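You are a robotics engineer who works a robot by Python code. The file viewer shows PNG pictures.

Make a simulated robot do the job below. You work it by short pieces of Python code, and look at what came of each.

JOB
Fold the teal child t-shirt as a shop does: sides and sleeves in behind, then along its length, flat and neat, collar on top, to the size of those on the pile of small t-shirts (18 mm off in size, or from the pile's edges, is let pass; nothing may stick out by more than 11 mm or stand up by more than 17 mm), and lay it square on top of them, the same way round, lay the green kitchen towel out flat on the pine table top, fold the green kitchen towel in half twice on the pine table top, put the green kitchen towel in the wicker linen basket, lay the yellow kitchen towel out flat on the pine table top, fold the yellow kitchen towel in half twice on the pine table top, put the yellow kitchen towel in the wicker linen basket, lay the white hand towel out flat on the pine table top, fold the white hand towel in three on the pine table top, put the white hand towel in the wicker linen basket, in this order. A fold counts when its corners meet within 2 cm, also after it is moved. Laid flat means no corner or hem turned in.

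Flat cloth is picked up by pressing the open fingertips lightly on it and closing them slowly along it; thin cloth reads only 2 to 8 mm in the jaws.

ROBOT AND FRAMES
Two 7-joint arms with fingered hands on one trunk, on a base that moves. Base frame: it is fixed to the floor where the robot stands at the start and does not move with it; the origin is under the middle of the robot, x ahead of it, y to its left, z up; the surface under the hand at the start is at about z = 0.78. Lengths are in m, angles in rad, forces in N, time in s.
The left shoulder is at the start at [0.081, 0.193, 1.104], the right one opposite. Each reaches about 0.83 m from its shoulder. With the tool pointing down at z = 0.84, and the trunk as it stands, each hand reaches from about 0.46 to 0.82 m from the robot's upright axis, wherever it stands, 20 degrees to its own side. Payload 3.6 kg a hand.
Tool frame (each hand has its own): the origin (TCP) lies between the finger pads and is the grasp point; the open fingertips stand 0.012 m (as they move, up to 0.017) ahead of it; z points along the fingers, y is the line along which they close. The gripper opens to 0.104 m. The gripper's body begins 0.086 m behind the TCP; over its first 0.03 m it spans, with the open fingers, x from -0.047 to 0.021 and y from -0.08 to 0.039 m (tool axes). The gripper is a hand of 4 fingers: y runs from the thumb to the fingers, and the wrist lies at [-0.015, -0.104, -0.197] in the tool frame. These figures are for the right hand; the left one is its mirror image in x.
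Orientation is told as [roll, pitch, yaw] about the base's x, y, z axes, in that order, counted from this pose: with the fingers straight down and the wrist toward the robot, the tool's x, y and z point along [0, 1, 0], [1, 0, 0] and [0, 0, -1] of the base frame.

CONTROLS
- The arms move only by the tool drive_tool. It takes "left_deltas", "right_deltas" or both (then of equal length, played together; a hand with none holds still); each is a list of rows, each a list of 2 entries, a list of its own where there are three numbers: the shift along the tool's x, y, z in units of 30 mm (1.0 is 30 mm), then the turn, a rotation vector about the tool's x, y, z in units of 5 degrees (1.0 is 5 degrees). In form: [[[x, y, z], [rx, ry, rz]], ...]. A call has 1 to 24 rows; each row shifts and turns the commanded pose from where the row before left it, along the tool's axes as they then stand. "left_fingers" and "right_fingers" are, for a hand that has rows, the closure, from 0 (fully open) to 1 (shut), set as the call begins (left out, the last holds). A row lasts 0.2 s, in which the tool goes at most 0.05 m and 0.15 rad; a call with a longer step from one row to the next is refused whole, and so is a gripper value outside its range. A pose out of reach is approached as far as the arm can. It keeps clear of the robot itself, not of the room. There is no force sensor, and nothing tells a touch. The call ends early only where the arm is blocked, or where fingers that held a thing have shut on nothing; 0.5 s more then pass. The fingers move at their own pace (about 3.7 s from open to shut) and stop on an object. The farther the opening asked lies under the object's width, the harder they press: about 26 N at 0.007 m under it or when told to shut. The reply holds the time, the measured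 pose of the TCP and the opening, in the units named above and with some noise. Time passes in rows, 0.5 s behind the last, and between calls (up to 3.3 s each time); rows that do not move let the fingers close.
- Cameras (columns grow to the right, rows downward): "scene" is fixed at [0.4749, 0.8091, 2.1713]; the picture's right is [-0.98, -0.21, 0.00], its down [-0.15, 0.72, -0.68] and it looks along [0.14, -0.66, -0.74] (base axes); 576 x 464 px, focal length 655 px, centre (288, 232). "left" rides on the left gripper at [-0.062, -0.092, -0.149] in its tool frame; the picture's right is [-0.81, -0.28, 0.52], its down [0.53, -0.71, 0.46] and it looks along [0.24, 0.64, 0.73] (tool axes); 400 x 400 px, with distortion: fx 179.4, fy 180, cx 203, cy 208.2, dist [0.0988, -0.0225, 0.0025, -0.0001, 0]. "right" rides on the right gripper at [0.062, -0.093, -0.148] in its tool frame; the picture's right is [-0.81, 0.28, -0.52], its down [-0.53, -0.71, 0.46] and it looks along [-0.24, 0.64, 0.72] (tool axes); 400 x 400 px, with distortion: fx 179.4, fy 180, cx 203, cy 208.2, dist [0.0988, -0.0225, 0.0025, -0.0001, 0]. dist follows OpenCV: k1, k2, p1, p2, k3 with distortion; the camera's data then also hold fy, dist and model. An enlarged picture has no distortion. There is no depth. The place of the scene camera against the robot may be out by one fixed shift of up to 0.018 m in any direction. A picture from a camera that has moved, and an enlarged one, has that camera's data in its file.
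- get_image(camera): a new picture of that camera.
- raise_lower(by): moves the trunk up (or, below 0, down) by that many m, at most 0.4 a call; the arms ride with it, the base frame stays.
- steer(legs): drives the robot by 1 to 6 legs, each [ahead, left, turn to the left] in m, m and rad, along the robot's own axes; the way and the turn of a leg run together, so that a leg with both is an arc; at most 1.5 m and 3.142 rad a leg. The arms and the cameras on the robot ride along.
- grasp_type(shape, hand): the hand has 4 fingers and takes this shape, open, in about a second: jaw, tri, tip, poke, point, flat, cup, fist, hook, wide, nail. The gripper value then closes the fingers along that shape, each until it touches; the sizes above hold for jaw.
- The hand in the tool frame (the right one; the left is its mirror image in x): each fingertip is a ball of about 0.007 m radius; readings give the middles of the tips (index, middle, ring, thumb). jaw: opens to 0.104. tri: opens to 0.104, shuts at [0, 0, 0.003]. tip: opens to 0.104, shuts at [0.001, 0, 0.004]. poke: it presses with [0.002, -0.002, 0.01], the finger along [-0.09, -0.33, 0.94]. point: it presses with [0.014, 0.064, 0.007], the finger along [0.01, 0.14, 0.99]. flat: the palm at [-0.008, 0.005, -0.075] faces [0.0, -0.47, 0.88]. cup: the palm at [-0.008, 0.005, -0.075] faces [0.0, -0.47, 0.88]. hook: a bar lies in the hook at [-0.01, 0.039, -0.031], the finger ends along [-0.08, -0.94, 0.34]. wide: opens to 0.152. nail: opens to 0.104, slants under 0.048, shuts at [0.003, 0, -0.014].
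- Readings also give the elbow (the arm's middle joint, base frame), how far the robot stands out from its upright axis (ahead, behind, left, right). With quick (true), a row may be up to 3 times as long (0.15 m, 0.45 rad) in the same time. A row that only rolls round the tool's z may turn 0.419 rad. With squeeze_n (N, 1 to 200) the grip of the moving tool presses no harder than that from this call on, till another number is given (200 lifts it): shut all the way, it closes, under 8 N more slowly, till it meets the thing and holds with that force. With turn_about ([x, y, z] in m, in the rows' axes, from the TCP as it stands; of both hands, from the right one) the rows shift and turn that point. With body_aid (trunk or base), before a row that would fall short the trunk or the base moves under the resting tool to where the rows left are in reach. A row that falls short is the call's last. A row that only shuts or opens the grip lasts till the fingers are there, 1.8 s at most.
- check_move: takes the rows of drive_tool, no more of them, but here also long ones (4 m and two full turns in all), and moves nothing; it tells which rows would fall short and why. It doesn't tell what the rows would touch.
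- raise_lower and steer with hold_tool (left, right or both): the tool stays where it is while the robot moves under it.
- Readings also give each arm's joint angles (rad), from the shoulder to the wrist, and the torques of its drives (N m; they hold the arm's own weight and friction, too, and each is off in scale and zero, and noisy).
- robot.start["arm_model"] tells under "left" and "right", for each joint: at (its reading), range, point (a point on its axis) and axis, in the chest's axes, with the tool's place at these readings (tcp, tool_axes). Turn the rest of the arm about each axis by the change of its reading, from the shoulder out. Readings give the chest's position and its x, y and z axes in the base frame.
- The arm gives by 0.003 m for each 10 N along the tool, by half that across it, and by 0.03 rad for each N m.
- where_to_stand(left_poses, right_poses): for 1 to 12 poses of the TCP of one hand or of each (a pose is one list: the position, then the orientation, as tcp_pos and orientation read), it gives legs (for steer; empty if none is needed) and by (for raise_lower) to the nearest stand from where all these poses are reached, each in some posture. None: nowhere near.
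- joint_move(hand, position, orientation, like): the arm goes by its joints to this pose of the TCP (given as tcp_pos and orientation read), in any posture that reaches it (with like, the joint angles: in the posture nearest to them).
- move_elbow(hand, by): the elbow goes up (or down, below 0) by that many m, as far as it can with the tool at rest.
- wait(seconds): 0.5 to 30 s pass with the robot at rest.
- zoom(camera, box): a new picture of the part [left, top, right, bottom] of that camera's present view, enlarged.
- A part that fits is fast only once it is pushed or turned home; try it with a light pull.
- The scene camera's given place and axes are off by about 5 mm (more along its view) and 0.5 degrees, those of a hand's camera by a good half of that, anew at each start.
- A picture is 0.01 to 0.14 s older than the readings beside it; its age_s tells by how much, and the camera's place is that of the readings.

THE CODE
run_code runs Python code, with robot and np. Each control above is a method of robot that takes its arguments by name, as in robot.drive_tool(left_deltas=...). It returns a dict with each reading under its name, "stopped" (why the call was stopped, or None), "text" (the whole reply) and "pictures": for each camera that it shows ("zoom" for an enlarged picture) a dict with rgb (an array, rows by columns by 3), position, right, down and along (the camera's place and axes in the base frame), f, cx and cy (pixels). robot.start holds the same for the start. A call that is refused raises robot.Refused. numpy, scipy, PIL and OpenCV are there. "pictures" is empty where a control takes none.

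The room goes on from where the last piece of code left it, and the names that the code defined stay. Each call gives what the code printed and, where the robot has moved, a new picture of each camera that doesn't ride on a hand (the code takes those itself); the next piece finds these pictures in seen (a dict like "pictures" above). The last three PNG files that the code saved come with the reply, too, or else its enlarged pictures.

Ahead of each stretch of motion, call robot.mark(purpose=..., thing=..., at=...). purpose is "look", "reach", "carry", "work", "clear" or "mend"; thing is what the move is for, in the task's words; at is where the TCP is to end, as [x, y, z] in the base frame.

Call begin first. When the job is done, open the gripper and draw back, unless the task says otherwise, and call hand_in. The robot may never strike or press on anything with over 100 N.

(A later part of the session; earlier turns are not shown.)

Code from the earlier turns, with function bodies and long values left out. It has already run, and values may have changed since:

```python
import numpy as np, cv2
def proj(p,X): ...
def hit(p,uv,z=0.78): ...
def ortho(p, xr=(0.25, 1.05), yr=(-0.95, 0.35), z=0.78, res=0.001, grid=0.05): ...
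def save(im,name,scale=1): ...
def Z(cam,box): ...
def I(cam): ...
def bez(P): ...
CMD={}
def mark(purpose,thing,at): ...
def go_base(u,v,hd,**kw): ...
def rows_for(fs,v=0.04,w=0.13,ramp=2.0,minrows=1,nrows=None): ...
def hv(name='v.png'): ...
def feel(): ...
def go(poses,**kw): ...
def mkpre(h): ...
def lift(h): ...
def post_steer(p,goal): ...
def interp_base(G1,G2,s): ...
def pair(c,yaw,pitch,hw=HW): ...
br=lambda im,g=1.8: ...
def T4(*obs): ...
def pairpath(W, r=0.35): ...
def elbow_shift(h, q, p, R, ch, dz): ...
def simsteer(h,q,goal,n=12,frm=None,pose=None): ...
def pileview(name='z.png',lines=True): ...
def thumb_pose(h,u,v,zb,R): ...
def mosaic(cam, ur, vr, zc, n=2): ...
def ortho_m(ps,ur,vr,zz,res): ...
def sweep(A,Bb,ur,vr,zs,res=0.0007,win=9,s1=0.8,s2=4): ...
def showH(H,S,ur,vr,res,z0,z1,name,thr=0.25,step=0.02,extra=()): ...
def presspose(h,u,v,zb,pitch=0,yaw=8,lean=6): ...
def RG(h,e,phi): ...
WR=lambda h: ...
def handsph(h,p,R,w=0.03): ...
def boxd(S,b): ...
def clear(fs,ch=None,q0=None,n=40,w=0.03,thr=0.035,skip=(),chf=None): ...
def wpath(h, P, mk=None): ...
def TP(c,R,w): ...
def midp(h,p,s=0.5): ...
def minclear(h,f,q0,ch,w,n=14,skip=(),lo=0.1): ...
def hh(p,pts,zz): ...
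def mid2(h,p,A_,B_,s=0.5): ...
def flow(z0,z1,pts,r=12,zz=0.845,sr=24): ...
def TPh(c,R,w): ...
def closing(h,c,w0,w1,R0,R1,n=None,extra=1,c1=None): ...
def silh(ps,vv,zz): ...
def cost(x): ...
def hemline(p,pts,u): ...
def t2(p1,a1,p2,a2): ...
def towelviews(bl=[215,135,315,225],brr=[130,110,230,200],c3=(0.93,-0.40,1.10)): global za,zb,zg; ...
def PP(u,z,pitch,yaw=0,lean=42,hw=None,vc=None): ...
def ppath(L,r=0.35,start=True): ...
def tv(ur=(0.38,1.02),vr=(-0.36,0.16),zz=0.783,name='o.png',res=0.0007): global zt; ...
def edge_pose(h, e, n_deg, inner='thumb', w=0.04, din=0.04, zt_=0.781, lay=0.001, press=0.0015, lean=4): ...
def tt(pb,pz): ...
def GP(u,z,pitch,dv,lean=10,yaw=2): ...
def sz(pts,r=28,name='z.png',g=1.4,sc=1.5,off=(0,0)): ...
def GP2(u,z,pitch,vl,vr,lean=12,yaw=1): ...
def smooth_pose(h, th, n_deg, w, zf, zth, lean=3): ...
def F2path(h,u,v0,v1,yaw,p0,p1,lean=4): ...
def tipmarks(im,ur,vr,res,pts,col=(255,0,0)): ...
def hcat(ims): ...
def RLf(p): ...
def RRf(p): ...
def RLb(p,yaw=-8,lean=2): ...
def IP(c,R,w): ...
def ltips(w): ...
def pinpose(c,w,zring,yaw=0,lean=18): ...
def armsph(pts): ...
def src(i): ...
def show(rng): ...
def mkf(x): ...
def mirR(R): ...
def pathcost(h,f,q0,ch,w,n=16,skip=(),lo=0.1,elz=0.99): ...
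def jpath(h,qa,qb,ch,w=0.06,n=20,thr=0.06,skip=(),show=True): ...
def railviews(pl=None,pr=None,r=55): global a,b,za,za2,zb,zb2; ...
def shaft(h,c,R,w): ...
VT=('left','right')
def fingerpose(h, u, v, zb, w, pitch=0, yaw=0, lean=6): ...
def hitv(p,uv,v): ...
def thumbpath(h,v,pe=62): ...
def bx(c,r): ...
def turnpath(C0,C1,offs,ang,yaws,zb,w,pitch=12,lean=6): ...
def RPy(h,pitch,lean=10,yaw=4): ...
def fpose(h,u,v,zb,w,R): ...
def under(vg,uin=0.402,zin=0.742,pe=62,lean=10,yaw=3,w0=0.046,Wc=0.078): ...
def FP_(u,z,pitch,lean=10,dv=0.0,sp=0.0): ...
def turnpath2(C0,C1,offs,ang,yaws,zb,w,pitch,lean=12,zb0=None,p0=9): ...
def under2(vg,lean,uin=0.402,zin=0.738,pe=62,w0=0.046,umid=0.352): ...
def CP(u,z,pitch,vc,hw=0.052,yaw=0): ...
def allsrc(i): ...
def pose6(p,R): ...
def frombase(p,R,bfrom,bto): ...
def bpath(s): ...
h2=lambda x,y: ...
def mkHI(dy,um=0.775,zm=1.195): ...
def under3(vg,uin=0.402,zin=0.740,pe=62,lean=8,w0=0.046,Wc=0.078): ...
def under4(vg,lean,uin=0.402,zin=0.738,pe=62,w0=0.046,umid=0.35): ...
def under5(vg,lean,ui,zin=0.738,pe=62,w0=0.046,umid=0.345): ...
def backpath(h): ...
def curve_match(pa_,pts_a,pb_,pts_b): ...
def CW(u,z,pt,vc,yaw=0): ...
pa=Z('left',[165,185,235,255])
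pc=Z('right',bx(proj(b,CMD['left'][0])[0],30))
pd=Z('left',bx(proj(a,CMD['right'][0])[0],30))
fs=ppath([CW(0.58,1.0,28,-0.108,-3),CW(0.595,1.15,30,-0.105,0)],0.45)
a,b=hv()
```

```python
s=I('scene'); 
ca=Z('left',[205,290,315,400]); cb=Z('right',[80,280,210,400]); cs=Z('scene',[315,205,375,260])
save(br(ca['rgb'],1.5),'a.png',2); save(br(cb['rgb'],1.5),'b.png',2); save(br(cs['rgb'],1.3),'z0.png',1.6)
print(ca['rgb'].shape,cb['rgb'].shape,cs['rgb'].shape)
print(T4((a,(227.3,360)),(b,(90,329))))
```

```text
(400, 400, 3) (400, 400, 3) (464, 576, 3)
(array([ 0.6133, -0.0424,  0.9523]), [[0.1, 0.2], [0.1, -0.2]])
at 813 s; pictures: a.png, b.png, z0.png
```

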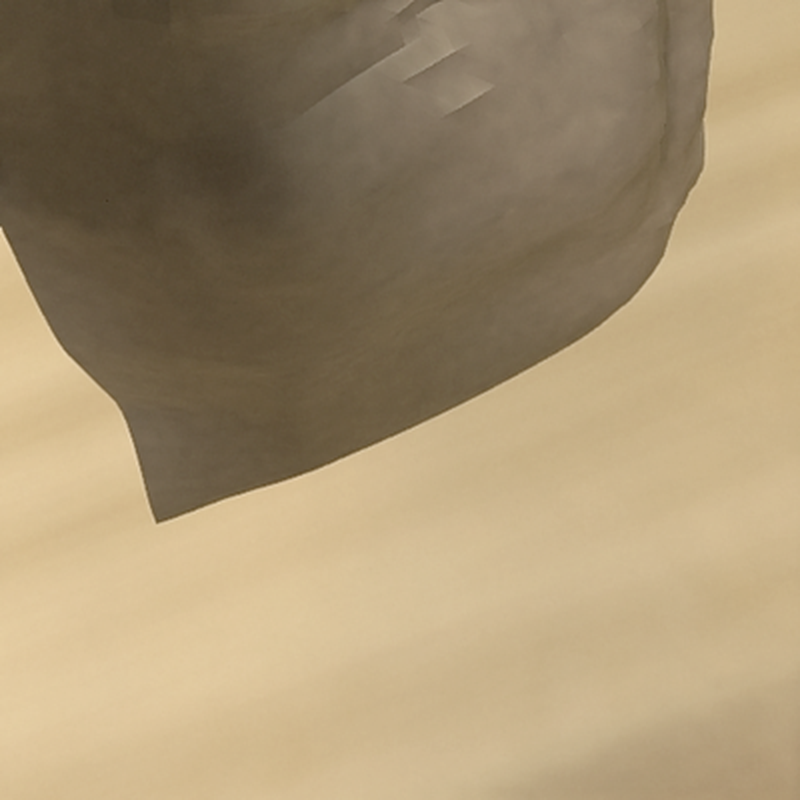

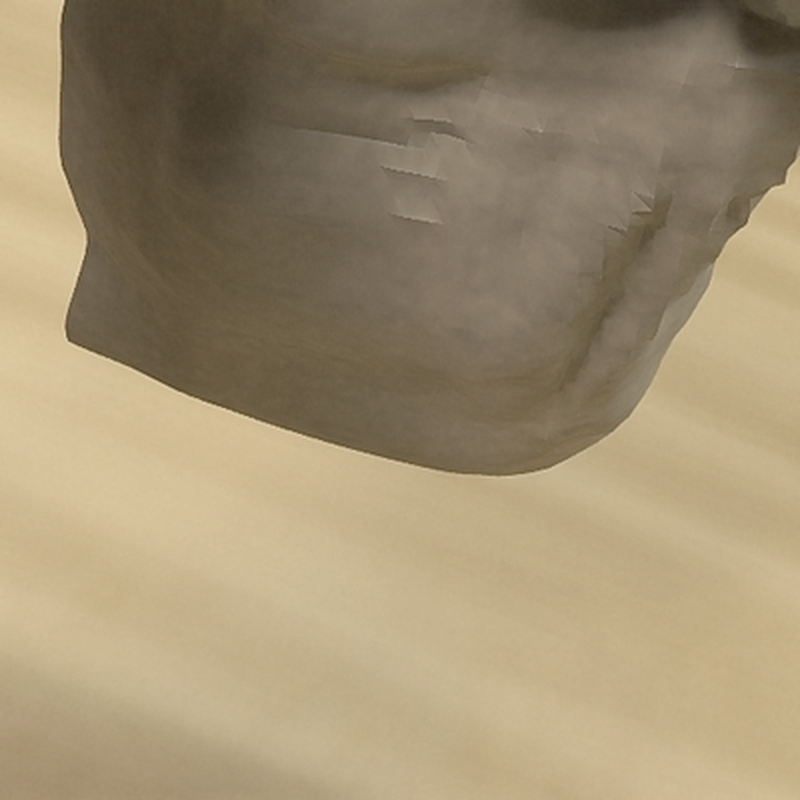

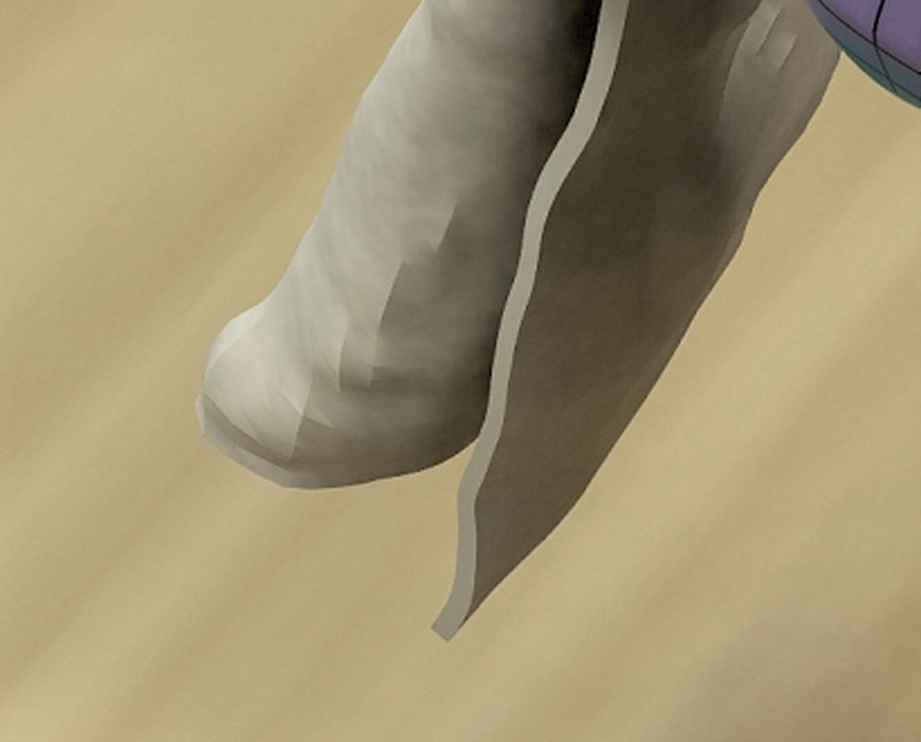

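```python
print('flap',T4((ca,(157/2,522/2)),(cb,(68/2,341/2))), T4((ca,(157/2,522/2)),(cb,(68/2,341/2)),(cs,(447/1.6,640/1.6))))
print('flap by scene',hit(cs,(447/1.6,640/1.6),0.952))
for z in (0.952,0.96,0.97): print('nose',z,hit(cs,np.array([(200,410),(290,487),(400,480)])/1.6,z).round(3))
for z in (0.945,0.955): print('lower edge',z,hit(ca,np.array([(300,473),(450,408),(600,328),(660,265)])/2,z).round(3),hit(cb,np.array([(200,398),(400,460),(500,475),(600,442)])/2,z).round(3))
```

```text
flap (array([ 0.6146, -0.0414,  0.9495]), [[0.3, 1.0], [0.4, -0.8]]) (array([ 0.6179, -0.0401,  0.9435]), [[-1.5, 2.8], [1.3, 0.4], [-0.7, -2.2]])
flap by scene [[ 0.61404333 -0.03268794  0.952     ]]
nose 0.952 [[ 0.681 -0.057  0.952]
 [ 0.657 -0.049  0.952]
 [ 0.641 -0.062  0.952]]
nose 0.96 [[ 0.677 -0.05   0.96 ]
 [ 0.654 -0.043  0.96 ]
 [ 0.638 -0.055  0.96 ]]
nose 0.97 [[ 0.673 -0.042  0.97 ]
 [ 0.649 -0.035  0.97 ]
 [ 0.634 -0.047  0.97 ]]
lower edge 0.945 [[ 0.617 -0.071  0.945]
 [ 0.618 -0.104  0.945]
 [ 0.621 -0.139  0.945]
 [ 0.629 -0.158  0.945]] [[ 0.616 -0.074  0.945]
 [ 0.619 -0.124  0.945]
 [ 0.624 -0.147  0.945]
 [ 0.64  -0.168  0.945]]
lower edge 0.955 [[ 0.61  -0.071  0.955]
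 [ 0.611 -0.102  0.955]
 [ 0.615 -0.137  0.955]
 [ 0.622 -0.155  0.955]] [[ 0.61  -0.077  0.955]
 [ 0.613 -0.124  0.955]
 [ 0.618 -0.147  0.955]
 [ 0.633 -0.167  0.955]]
at 813 s; pictures: none, as the robot has not moved
```

```python
st=go_base(0.11,0.27,12); print(st.get('stopped')); feel()
zb=Z('scene',[55,240,335,464]); save(br(zb['rgb'],1.2),'z0.png',1.6); a,b=hv()
o=ortho(zb,(0.55,0.98),(0.28,0.62),0.815,0.0006); save(br(o,1.2),'o.png',1.3)
```

```text
l [0.8006 0.4548 1.1484] d [0. 0. 0.] ang 0.0 w 0.0008 q [ 2.29  0.59 -1.35  1.51  0.92 -0.9   1.14] el [0.39 0.67 1.16]
r [0.8178 0.3673 1.148 ] d [0. 0. 0.] ang 0.0 w 0.0023 q [ 2.4   0.58 -1.5   1.52  0.93 -0.88  1.23] el [0.52 0.   1.18]
base [0.112 0.266] 11.9 chest [0.178 0.279 1.118] t 817.0
None
l tips [[-9.2, 11.2, 5.1], [13.5, 6.0, 2.9], [28.5, 0.7, 0.6], [1.0, -3.9, 1.1]] tq [17.41, 1.06, 6.66, -0.63, -0.48, 0.41, 0.0] tipz [1.146  1.1375 1.1317 1.1382]
r tips [[2.5, 7.3, 4.1], [-11.9, 7.7, 3.1], [-27.7, 2.9, 0.0], [1.2, -10.2, 2.8]] tq [13.73, 0.73, 5.37, -1.33, -0.75, 0.19, 0.04] tipz [1.142  1.1388 1.1343 1.134 ]
at 818 s; pictures: scene, z0.png, v.png, o.png
```

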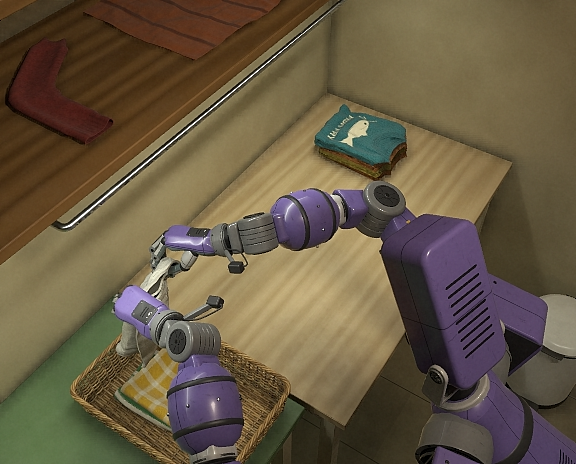

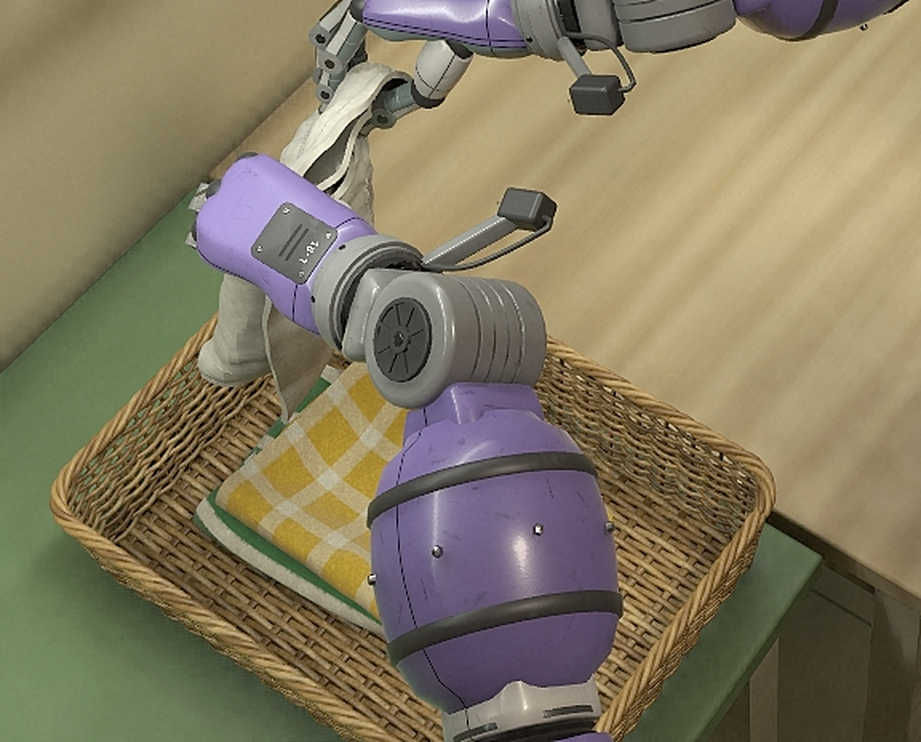

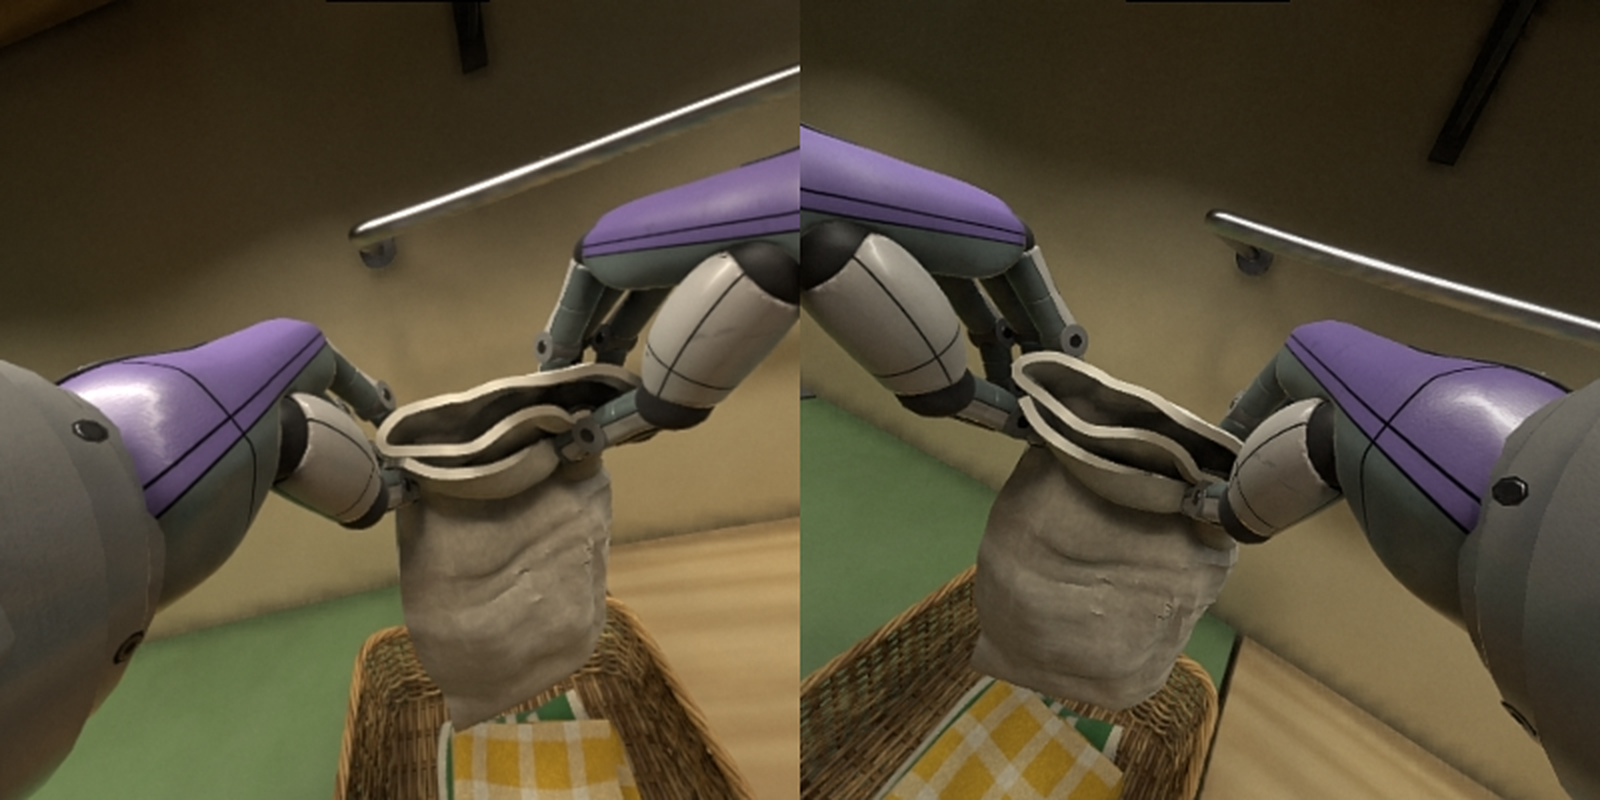

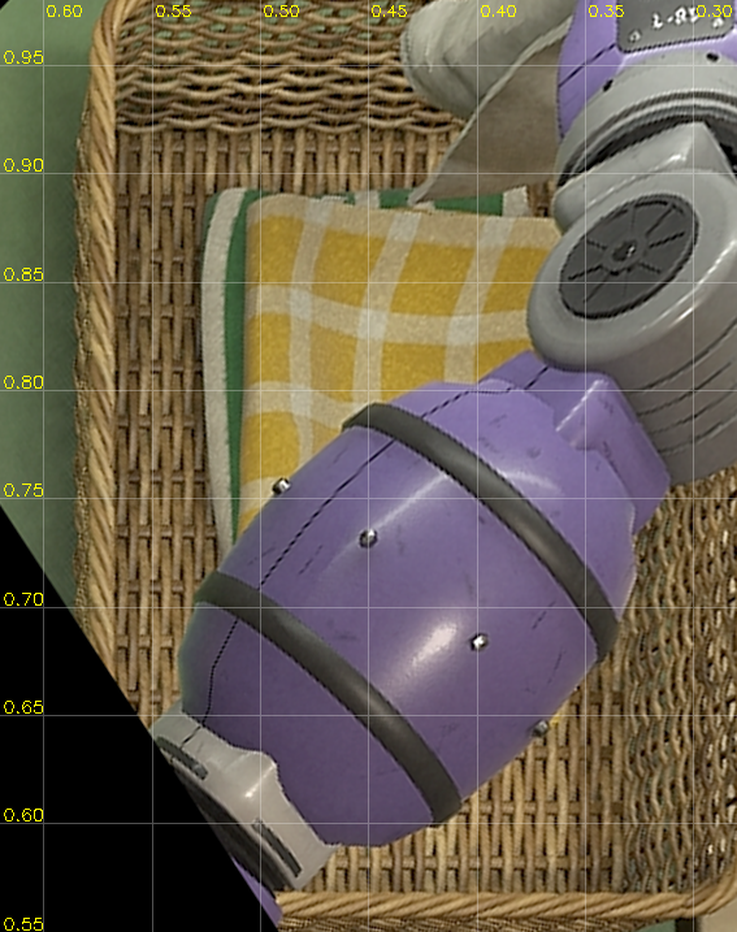

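```python
ca=Z('left',[205,300,325,400]); cb=Z('right',[70,290,200,400]); cs=Z('scene',[105,325,165,385])
save(br(np.hstack([ca['rgb'],cb['rgb']]),1.3),'a.png',2); save(br(cs['rgb'],1.2),'z0.png',1.5)
print(T4((a,(228,364)),(b,(86,335))))
print('yellow far right',T4((a,(305,360)),(b,(161,384))))
vc=0.432
LAY=[CW(0.852,1.075,30,vc,3),CW(0.88,1.03,32,vc,0),CW(0.878,1.005,32,vc,0),CW(0.80,0.945,30,vc,0),CW(0.735,0.885,26,vc),CW(0.69,0.848,20,vc)]
f2=ppath(LAY,0.35)
q=clear(f2,w=0.0,thr=0.05,skip=('green',))
for pt in (20,15,10):
    LAY2=[CW(0.69,0.848,20,vc),CW(0.655,0.85,pt,vc)]
    clear({h:bez([L[h] for L in LAY2]) for h in VT},q0=q,w=0.07,thr=0.05,skip=('green',))
```

```text
(array([0.8074, 0.4742, 0.9516]), [[0.6, 1.7], [0.9, -1.6]])
yellow far right (array([0.868 , 0.3582, 0.8374]), [[-0.4, -0.8], [-0.3, 0.8]])
left err 0.0 margin 0.67 (1.0, 4) q [ 1.59  0.9  -1.28  1.84  0.65 -0.55  1.09] el [0.29 0.73 1.  ] | bskL 0.037@1.00#10, bskN 0.036@1.00#11
right err 0.0 margin 0.56 (1.0, 4) q [ 1.87  0.53 -1.68  1.95  0.2  -1.3   1.96] el [0.53 0.02 1.03] | bskR 0.017@1.00#5, bskN 0.039@1.00#11
  arms apart 0.026@0.00 #12 #12
left err 0.0 margin 0.53 (1.0, 4) q [ 1.53  0.98 -1.24  1.98  0.57 -0.59  1.17] el [0.27 0.74 1.  ] | bskL 0.037@0.00#10, bskN 0.008@1.00#9
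right err 0.0 margin 0.45 (1.0, 4) q [ 1.85  0.53 -1.69  2.07  0.17 -1.42  1.99] el [0.53 0.02 1.02] | bskR 0.017@0.00#5, bskN 0.008@1.00#9
  arms apart 0.030@0.00 #12 #12
left err 0.0 margin 0.56 (1.0, 4) q [ 1.61  0.97 -1.3   1.95  0.73 -0.64  1.1 ] el [0.28 0.74 1.01] | bskL 0.037@0.00#10, bskN 0.015@1.00#9
right err 0.0 margin 0.47 (1.0, 4) q [ 1.87  0.54 -1.66  2.05  0.3  -1.38  1.96] el [0.53 0.02 1.03] | bskR 0.017@1.00#5, bskN 0.015@1.00#9
  arms apart 0.030@0.05 #12 #12
left err 0.0 margin 0.6 (1.0, 4) q [ 1.69  0.95 -1.33  1.92  0.88 -0.7   1.03] el [0.29 0.74 1.02] | bskL 0.037@0.00#10, bskN 0.022@1.00#9
right err 0.0 margin 0.49 (1.0, 4) q [ 1.89  0.54 -1.63  2.02  0.42 -1.34  1.93] el [0.53 0.02 1.04] | bskR 0.017@0.47#5, bskN 0.023@1.00#9
  arms apart 0.030@0.03 #12 #12
at 818 s; pictures: a.png, z0.png
```

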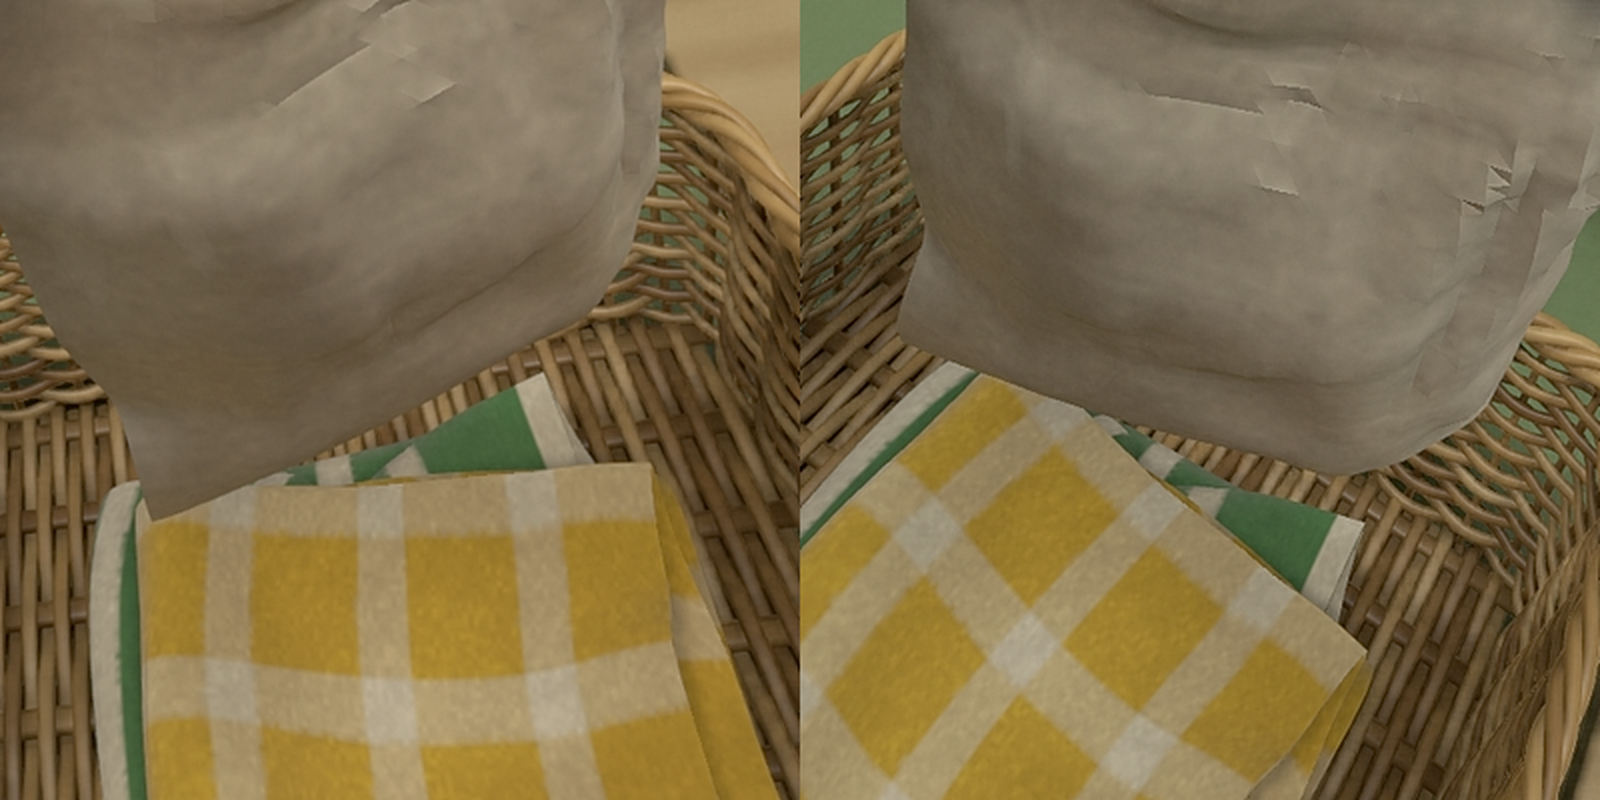

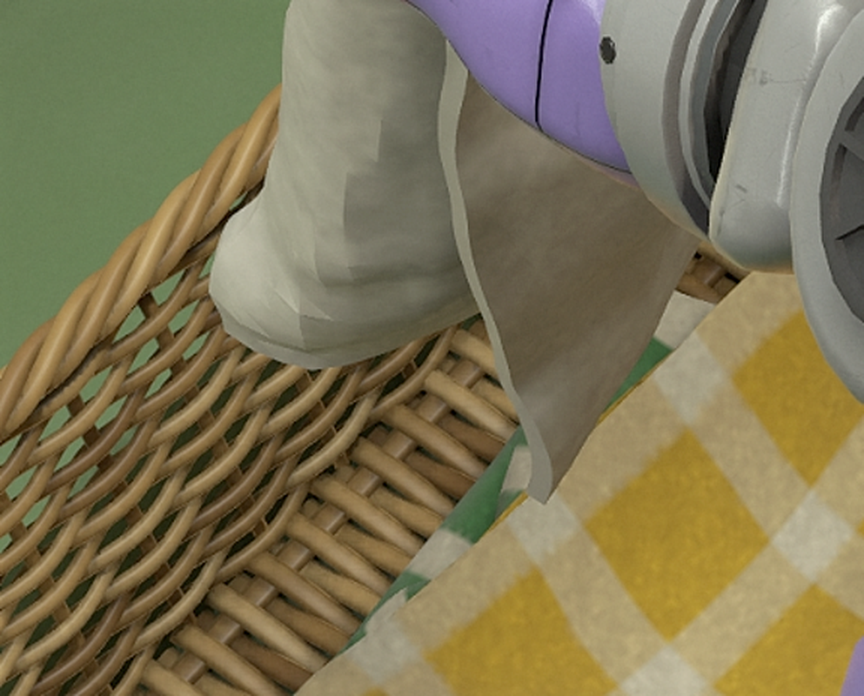

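```python
def t2(x,y,A=None,Bq=None,s=2): return T4((A or ca,(x[0]/s,x[1]/s)),(Bq or cb,(y[0]/s,y[1]/s)))
print('yellow far right',t2((651,464),(566,653)))
print('green far right',t2((543,373),(563,522)))
print('flap',t2((153,520),(97,337)))
print('cross1',t2((385,712),(122,535)),t2((385,712),(228,650)),t2((555,695),(345,748)),t2((232,678),(122,535)))
print('nose',hit(cs,np.array([(213,285),(310,368)])/1.5,0.955).round(3),'flap',hit(cs,np.array([(543,502)])/1.5,0.947).round(3))
```

```text
yellow far right (array([0.877 , 0.3562, 0.8175]), [[0.9, 1.7], [0.5, -1.8]])
green far right (array([0.9079, 0.3753, 0.8132]), [[0.5, 1.0], [0.3, -1.1]])
flap (array([0.8044, 0.4745, 0.9545]), [[0.2, 0.7], [0.3, -0.6]])
cross1 (array([0.7726, 0.4368, 0.9606]), [[-5.2, -17.8], [-9.1, 14.3]]) (array([0.842 , 0.4447, 0.7924]), [[0.6, 1.6], [0.6, -1.5]]) (array([0.8377, 0.4   , 0.7998]), [[1.0, 2.1], [0.8, -2.1]]) (array([0.8307, 0.4782, 0.838 ]), [[1.8, 5.0], [2.1, -4.5]])
nose [[0.886 0.48  0.955]
 [0.859 0.484 0.955]] flap [[0.808 0.479 0.947]]
at 818 s; pictures: none, as the robot has not moved
```

```python
vc=0.435
LAY=[CW(0.85,1.07,30,vc,3),CW(0.888,1.028,31,vc,0),CW(0.865,1.0,31,vc,0),CW(0.825,0.978,30,vc,0)]
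f2=ppath(LAY,0.3)
q=clear(f2,w=0.0,thr=0.05,skip=('green',))
P=rows_for(f2,v=0.014,w=0.1); print(len(P['left']))
st=go(P); feel()
zb=Z('scene',[55,240,335,464]); save(br(zb['rgb'],1.2),'z0.png',1.6); a,b=hv()
```

```text
left err 0.0 margin 0.67 (0.52, 4) q [ 1.96  0.64 -1.37  1.36  1.05 -0.43  0.76] el [0.38 0.68 1.07] | 
right err 0.0 margin 0.56 (0.0, 1) q [ 2.1   0.48 -1.6   1.58  0.36 -1.03  1.73] el [0.54 0.04 1.1 ] | 
  arms apart 0.026@0.00 #12 #12
19
l [0.8256 0.4802 0.9773] d [ 0.6 -1.1 -0.7] ang 0.4 w 0.0004 q [ 1.93  0.63 -1.34  1.36  1.03 -0.44  0.76] el [0.38 0.68 1.06]
r [0.8252 0.3901 0.978 ] d [0.2 1.4 0. ] ang 0.6 w 0.0023 q [ 2.08  0.48 -1.58  1.58  0.34 -1.03  1.71] el [0.54 0.04 1.09]
base [0.112 0.266] 11.9 chest [0.177 0.279 1.118] t 822.4
l tips [[-9.2, 11.2, 5.1], [13.5, 6.0, 2.9], [28.5, 0.7, 0.6], [1.0, -3.9, 1.1]] tq [18.32, 3.56, 6.88, 0.1, -0.15, 0.61, -0.08] tipz [0.975  0.9664 0.9604 0.9671]
r tips [[2.5, 7.3, 4.1], [-11.9, 7.7, 3.1], [-28.4, 2.6, 1.3], [-0.3, -10.6, 3.5]] tq [14.83, 2.34, 5.55, 0.29, -0.72, -0.62, 0.01] tipz [0.9721 0.9688 0.9628 0.9627]
at 822 s; pictures: scene, z0.png, v.png
```

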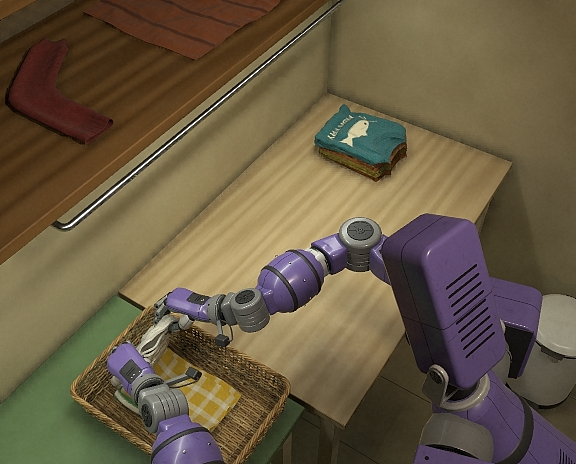

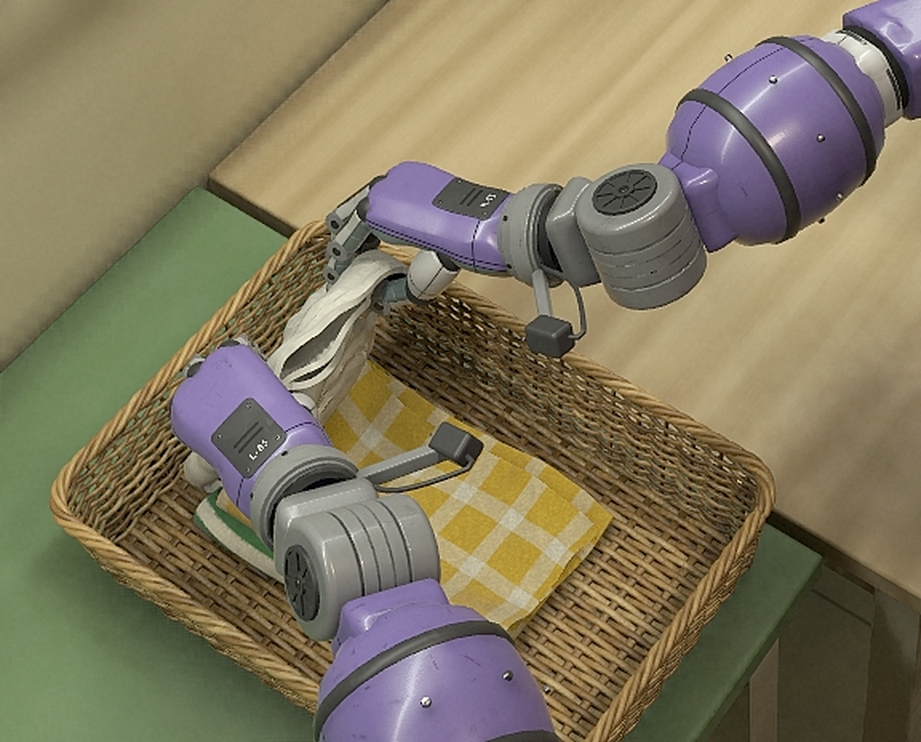

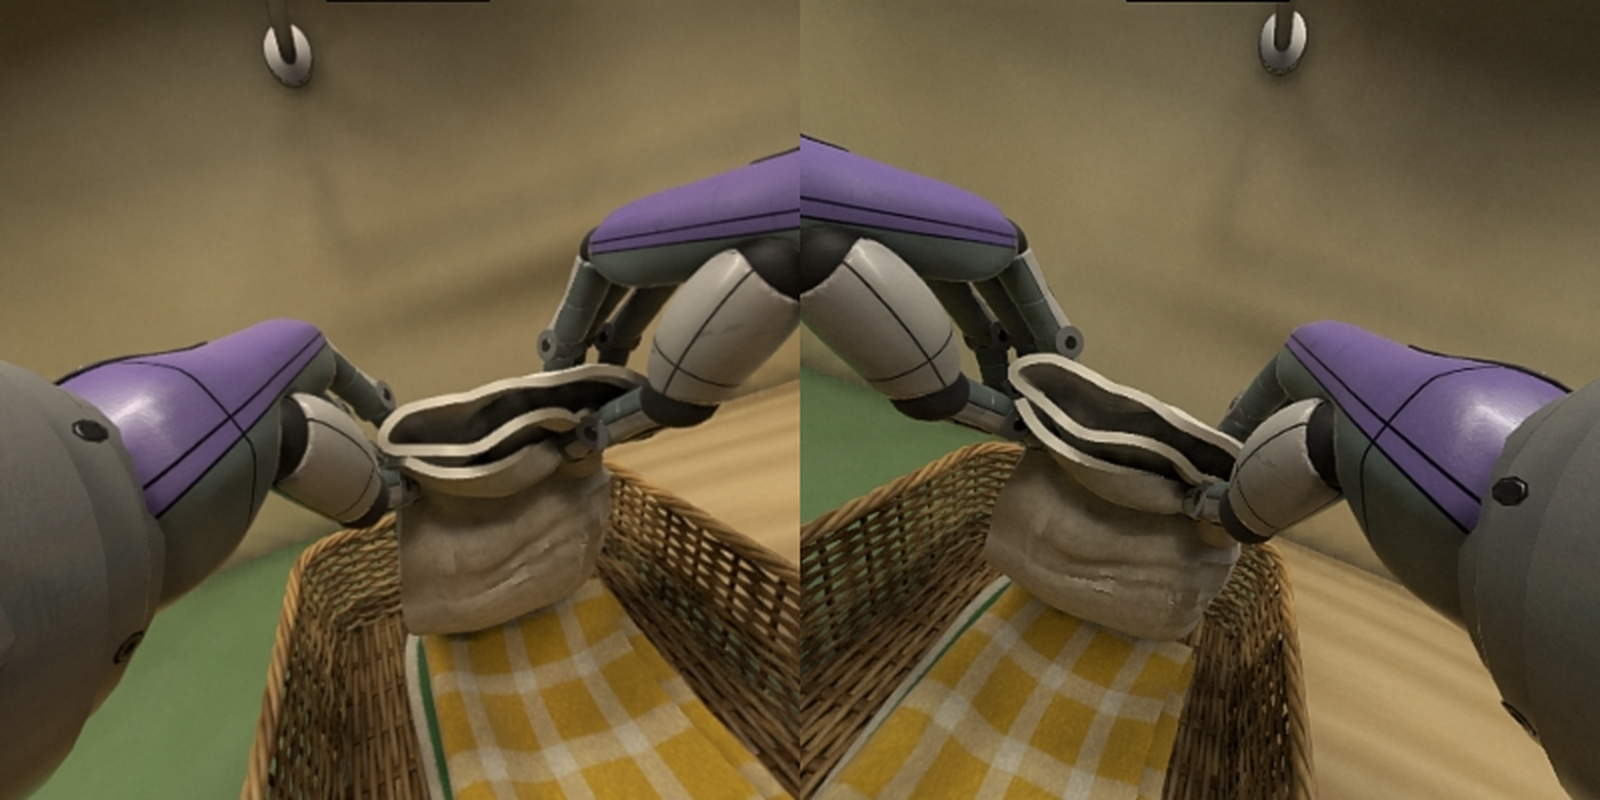

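```python
LAY=[CW(0.79,0.955,29,vc,0),CW(0.742,0.905,27,vc,0)]
f2=ppath(LAY,0.4)
P=rows_for(f2,v=0.014,w=0.1)
st=go(P); feel()
zb=Z('scene',[90,320,230,440]); save(br(zb['rgb'],1.2),'z0.png',1.6); a,b=hv()
o=ortho(zb,(0.72,0.96),(0.31,0.58),0.815,0.0004); save(br(o,1.2),'o.png',1.3)
```

```text
l [0.742  0.4794 0.9046] d [ 0.  -1.9 -0.4] ang 0.3 w 0.0004 q [ 1.69  0.82 -1.26  1.72  0.68 -0.5   1.03] el [0.32 0.72 1.01]
r [0.7421 0.3895 0.9051] d [0.1 0.8 0.1] ang 0.5 w 0.0023 q [ 1.96  0.52 -1.65  1.86  0.19 -1.24  1.89] el [0.53 0.02 1.06]
base [0.112 0.266] 11.9 chest [0.178 0.279 1.117] t 824.7
l tips [[-9.2, 11.2, 5.1], [13.5, 6.0, 2.9], [28.5, 0.7, 0.6], [1.0, -3.9, 1.1]] tq [15.57, 5.16, 7.23, 0.68, -0.23, 0.29, -0.07] tipz [0.9018 0.8933 0.8875 0.8946]
r tips [[2.5, 7.3, 4.1], [-11.9, 7.7, 3.1], [-28.4, 2.6, 1.3], [-0.3, -10.6, 3.5]] tq [12.69, 1.53, 5.13, 0.88, -0.8, -0.76, 0.06] tipz [0.8988 0.8954 0.8895 0.8902]
at 825 s; pictures: scene, z0.png, v.png, o.png
```

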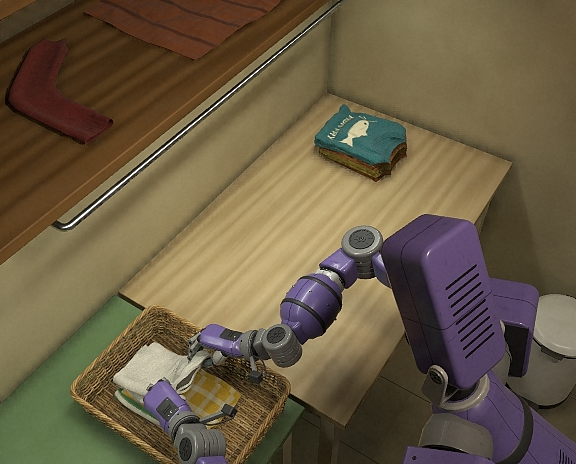

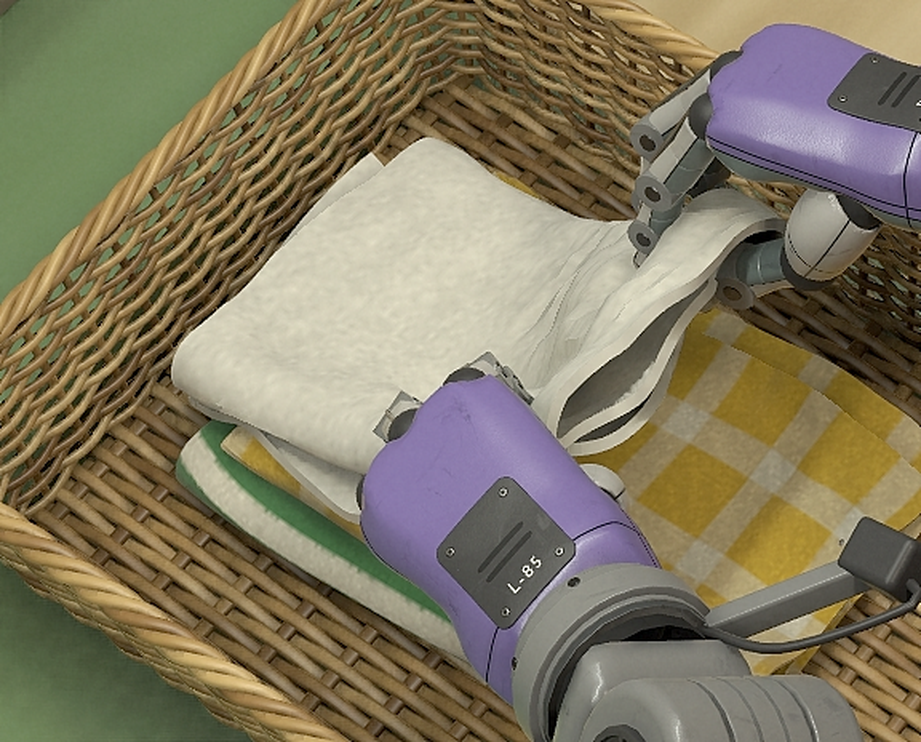

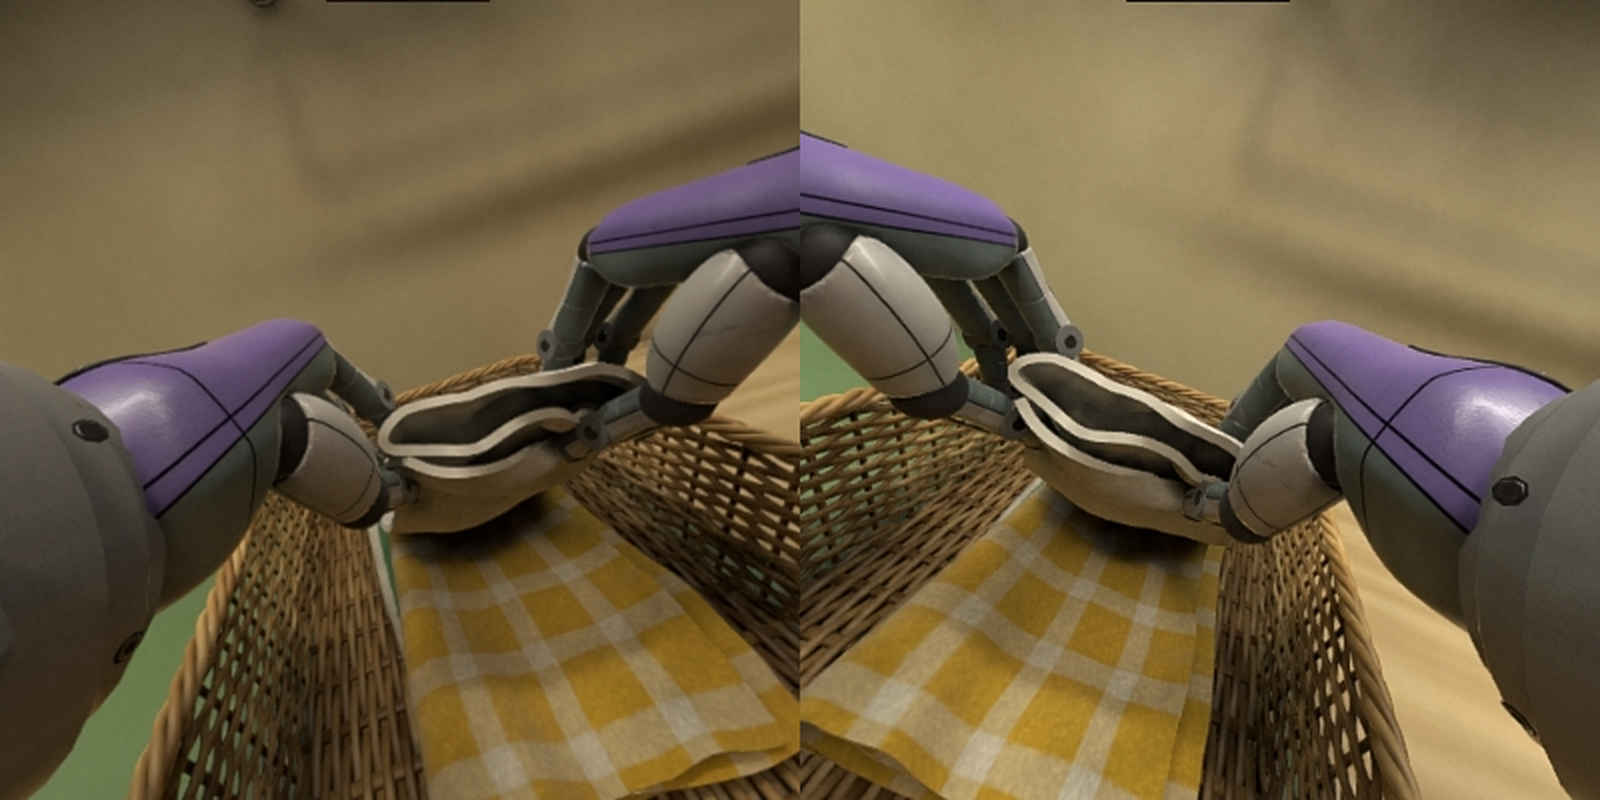

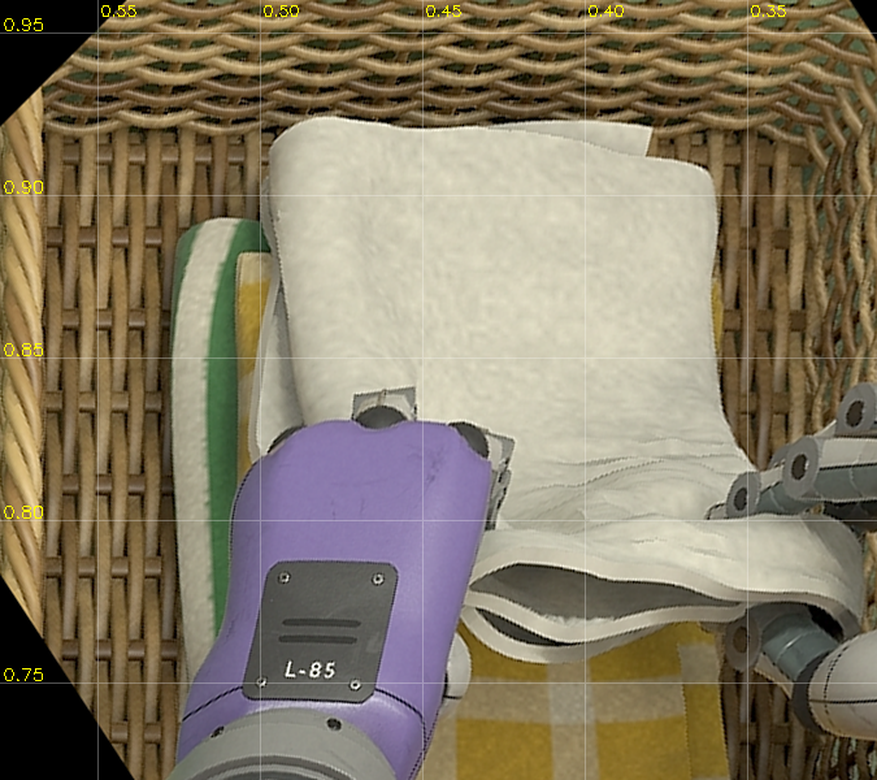

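```python
zf=sz([(0.905,0.495,0.82),(0.91,0.372,0.825)],r=13,g=1.0,sc=1.4,name='z0.png')
```

```text
at 825 s; pictures: z0.png
```

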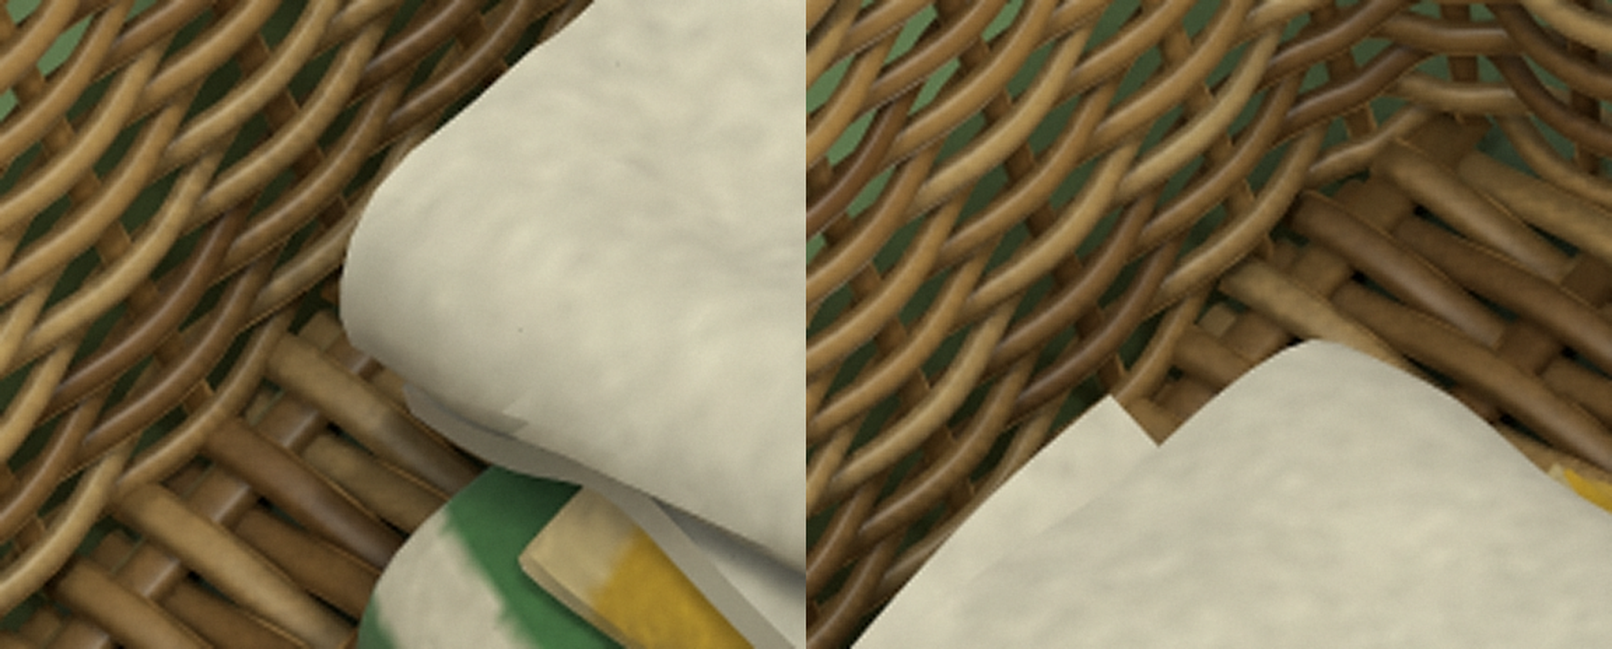

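```python
cs=Z('scene',[195,375,250,430]); o=ortho(cs,(0.61,0.76),(0.32,0.47),0.81,0.0002); save(br(o,1.2),'o.png',1.2)
a=I('left'); b=I('right'); cc=np.array([0.655,0.36,0.81]); print(proj(a,cc),proj(b,cc))
ca=Z('left',[320,320,400,400]); cb=Z('right',[150,320,230,400])
save(br(np.hstack([ca['rgb'],cb['rgb']]),1.4),'a.png',2)
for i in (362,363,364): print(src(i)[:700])
```

```text
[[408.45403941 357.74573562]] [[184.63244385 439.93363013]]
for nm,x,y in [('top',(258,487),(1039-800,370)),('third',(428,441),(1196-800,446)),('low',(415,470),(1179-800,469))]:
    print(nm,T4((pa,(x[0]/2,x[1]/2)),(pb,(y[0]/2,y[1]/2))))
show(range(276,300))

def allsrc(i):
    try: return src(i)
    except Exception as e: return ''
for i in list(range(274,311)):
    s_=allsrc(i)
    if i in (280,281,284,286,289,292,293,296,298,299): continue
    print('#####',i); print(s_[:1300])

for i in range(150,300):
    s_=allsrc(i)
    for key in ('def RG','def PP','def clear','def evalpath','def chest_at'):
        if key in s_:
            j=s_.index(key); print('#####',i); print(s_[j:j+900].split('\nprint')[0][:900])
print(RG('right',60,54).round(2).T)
at 825 s; pictures: o.png, a.png
```

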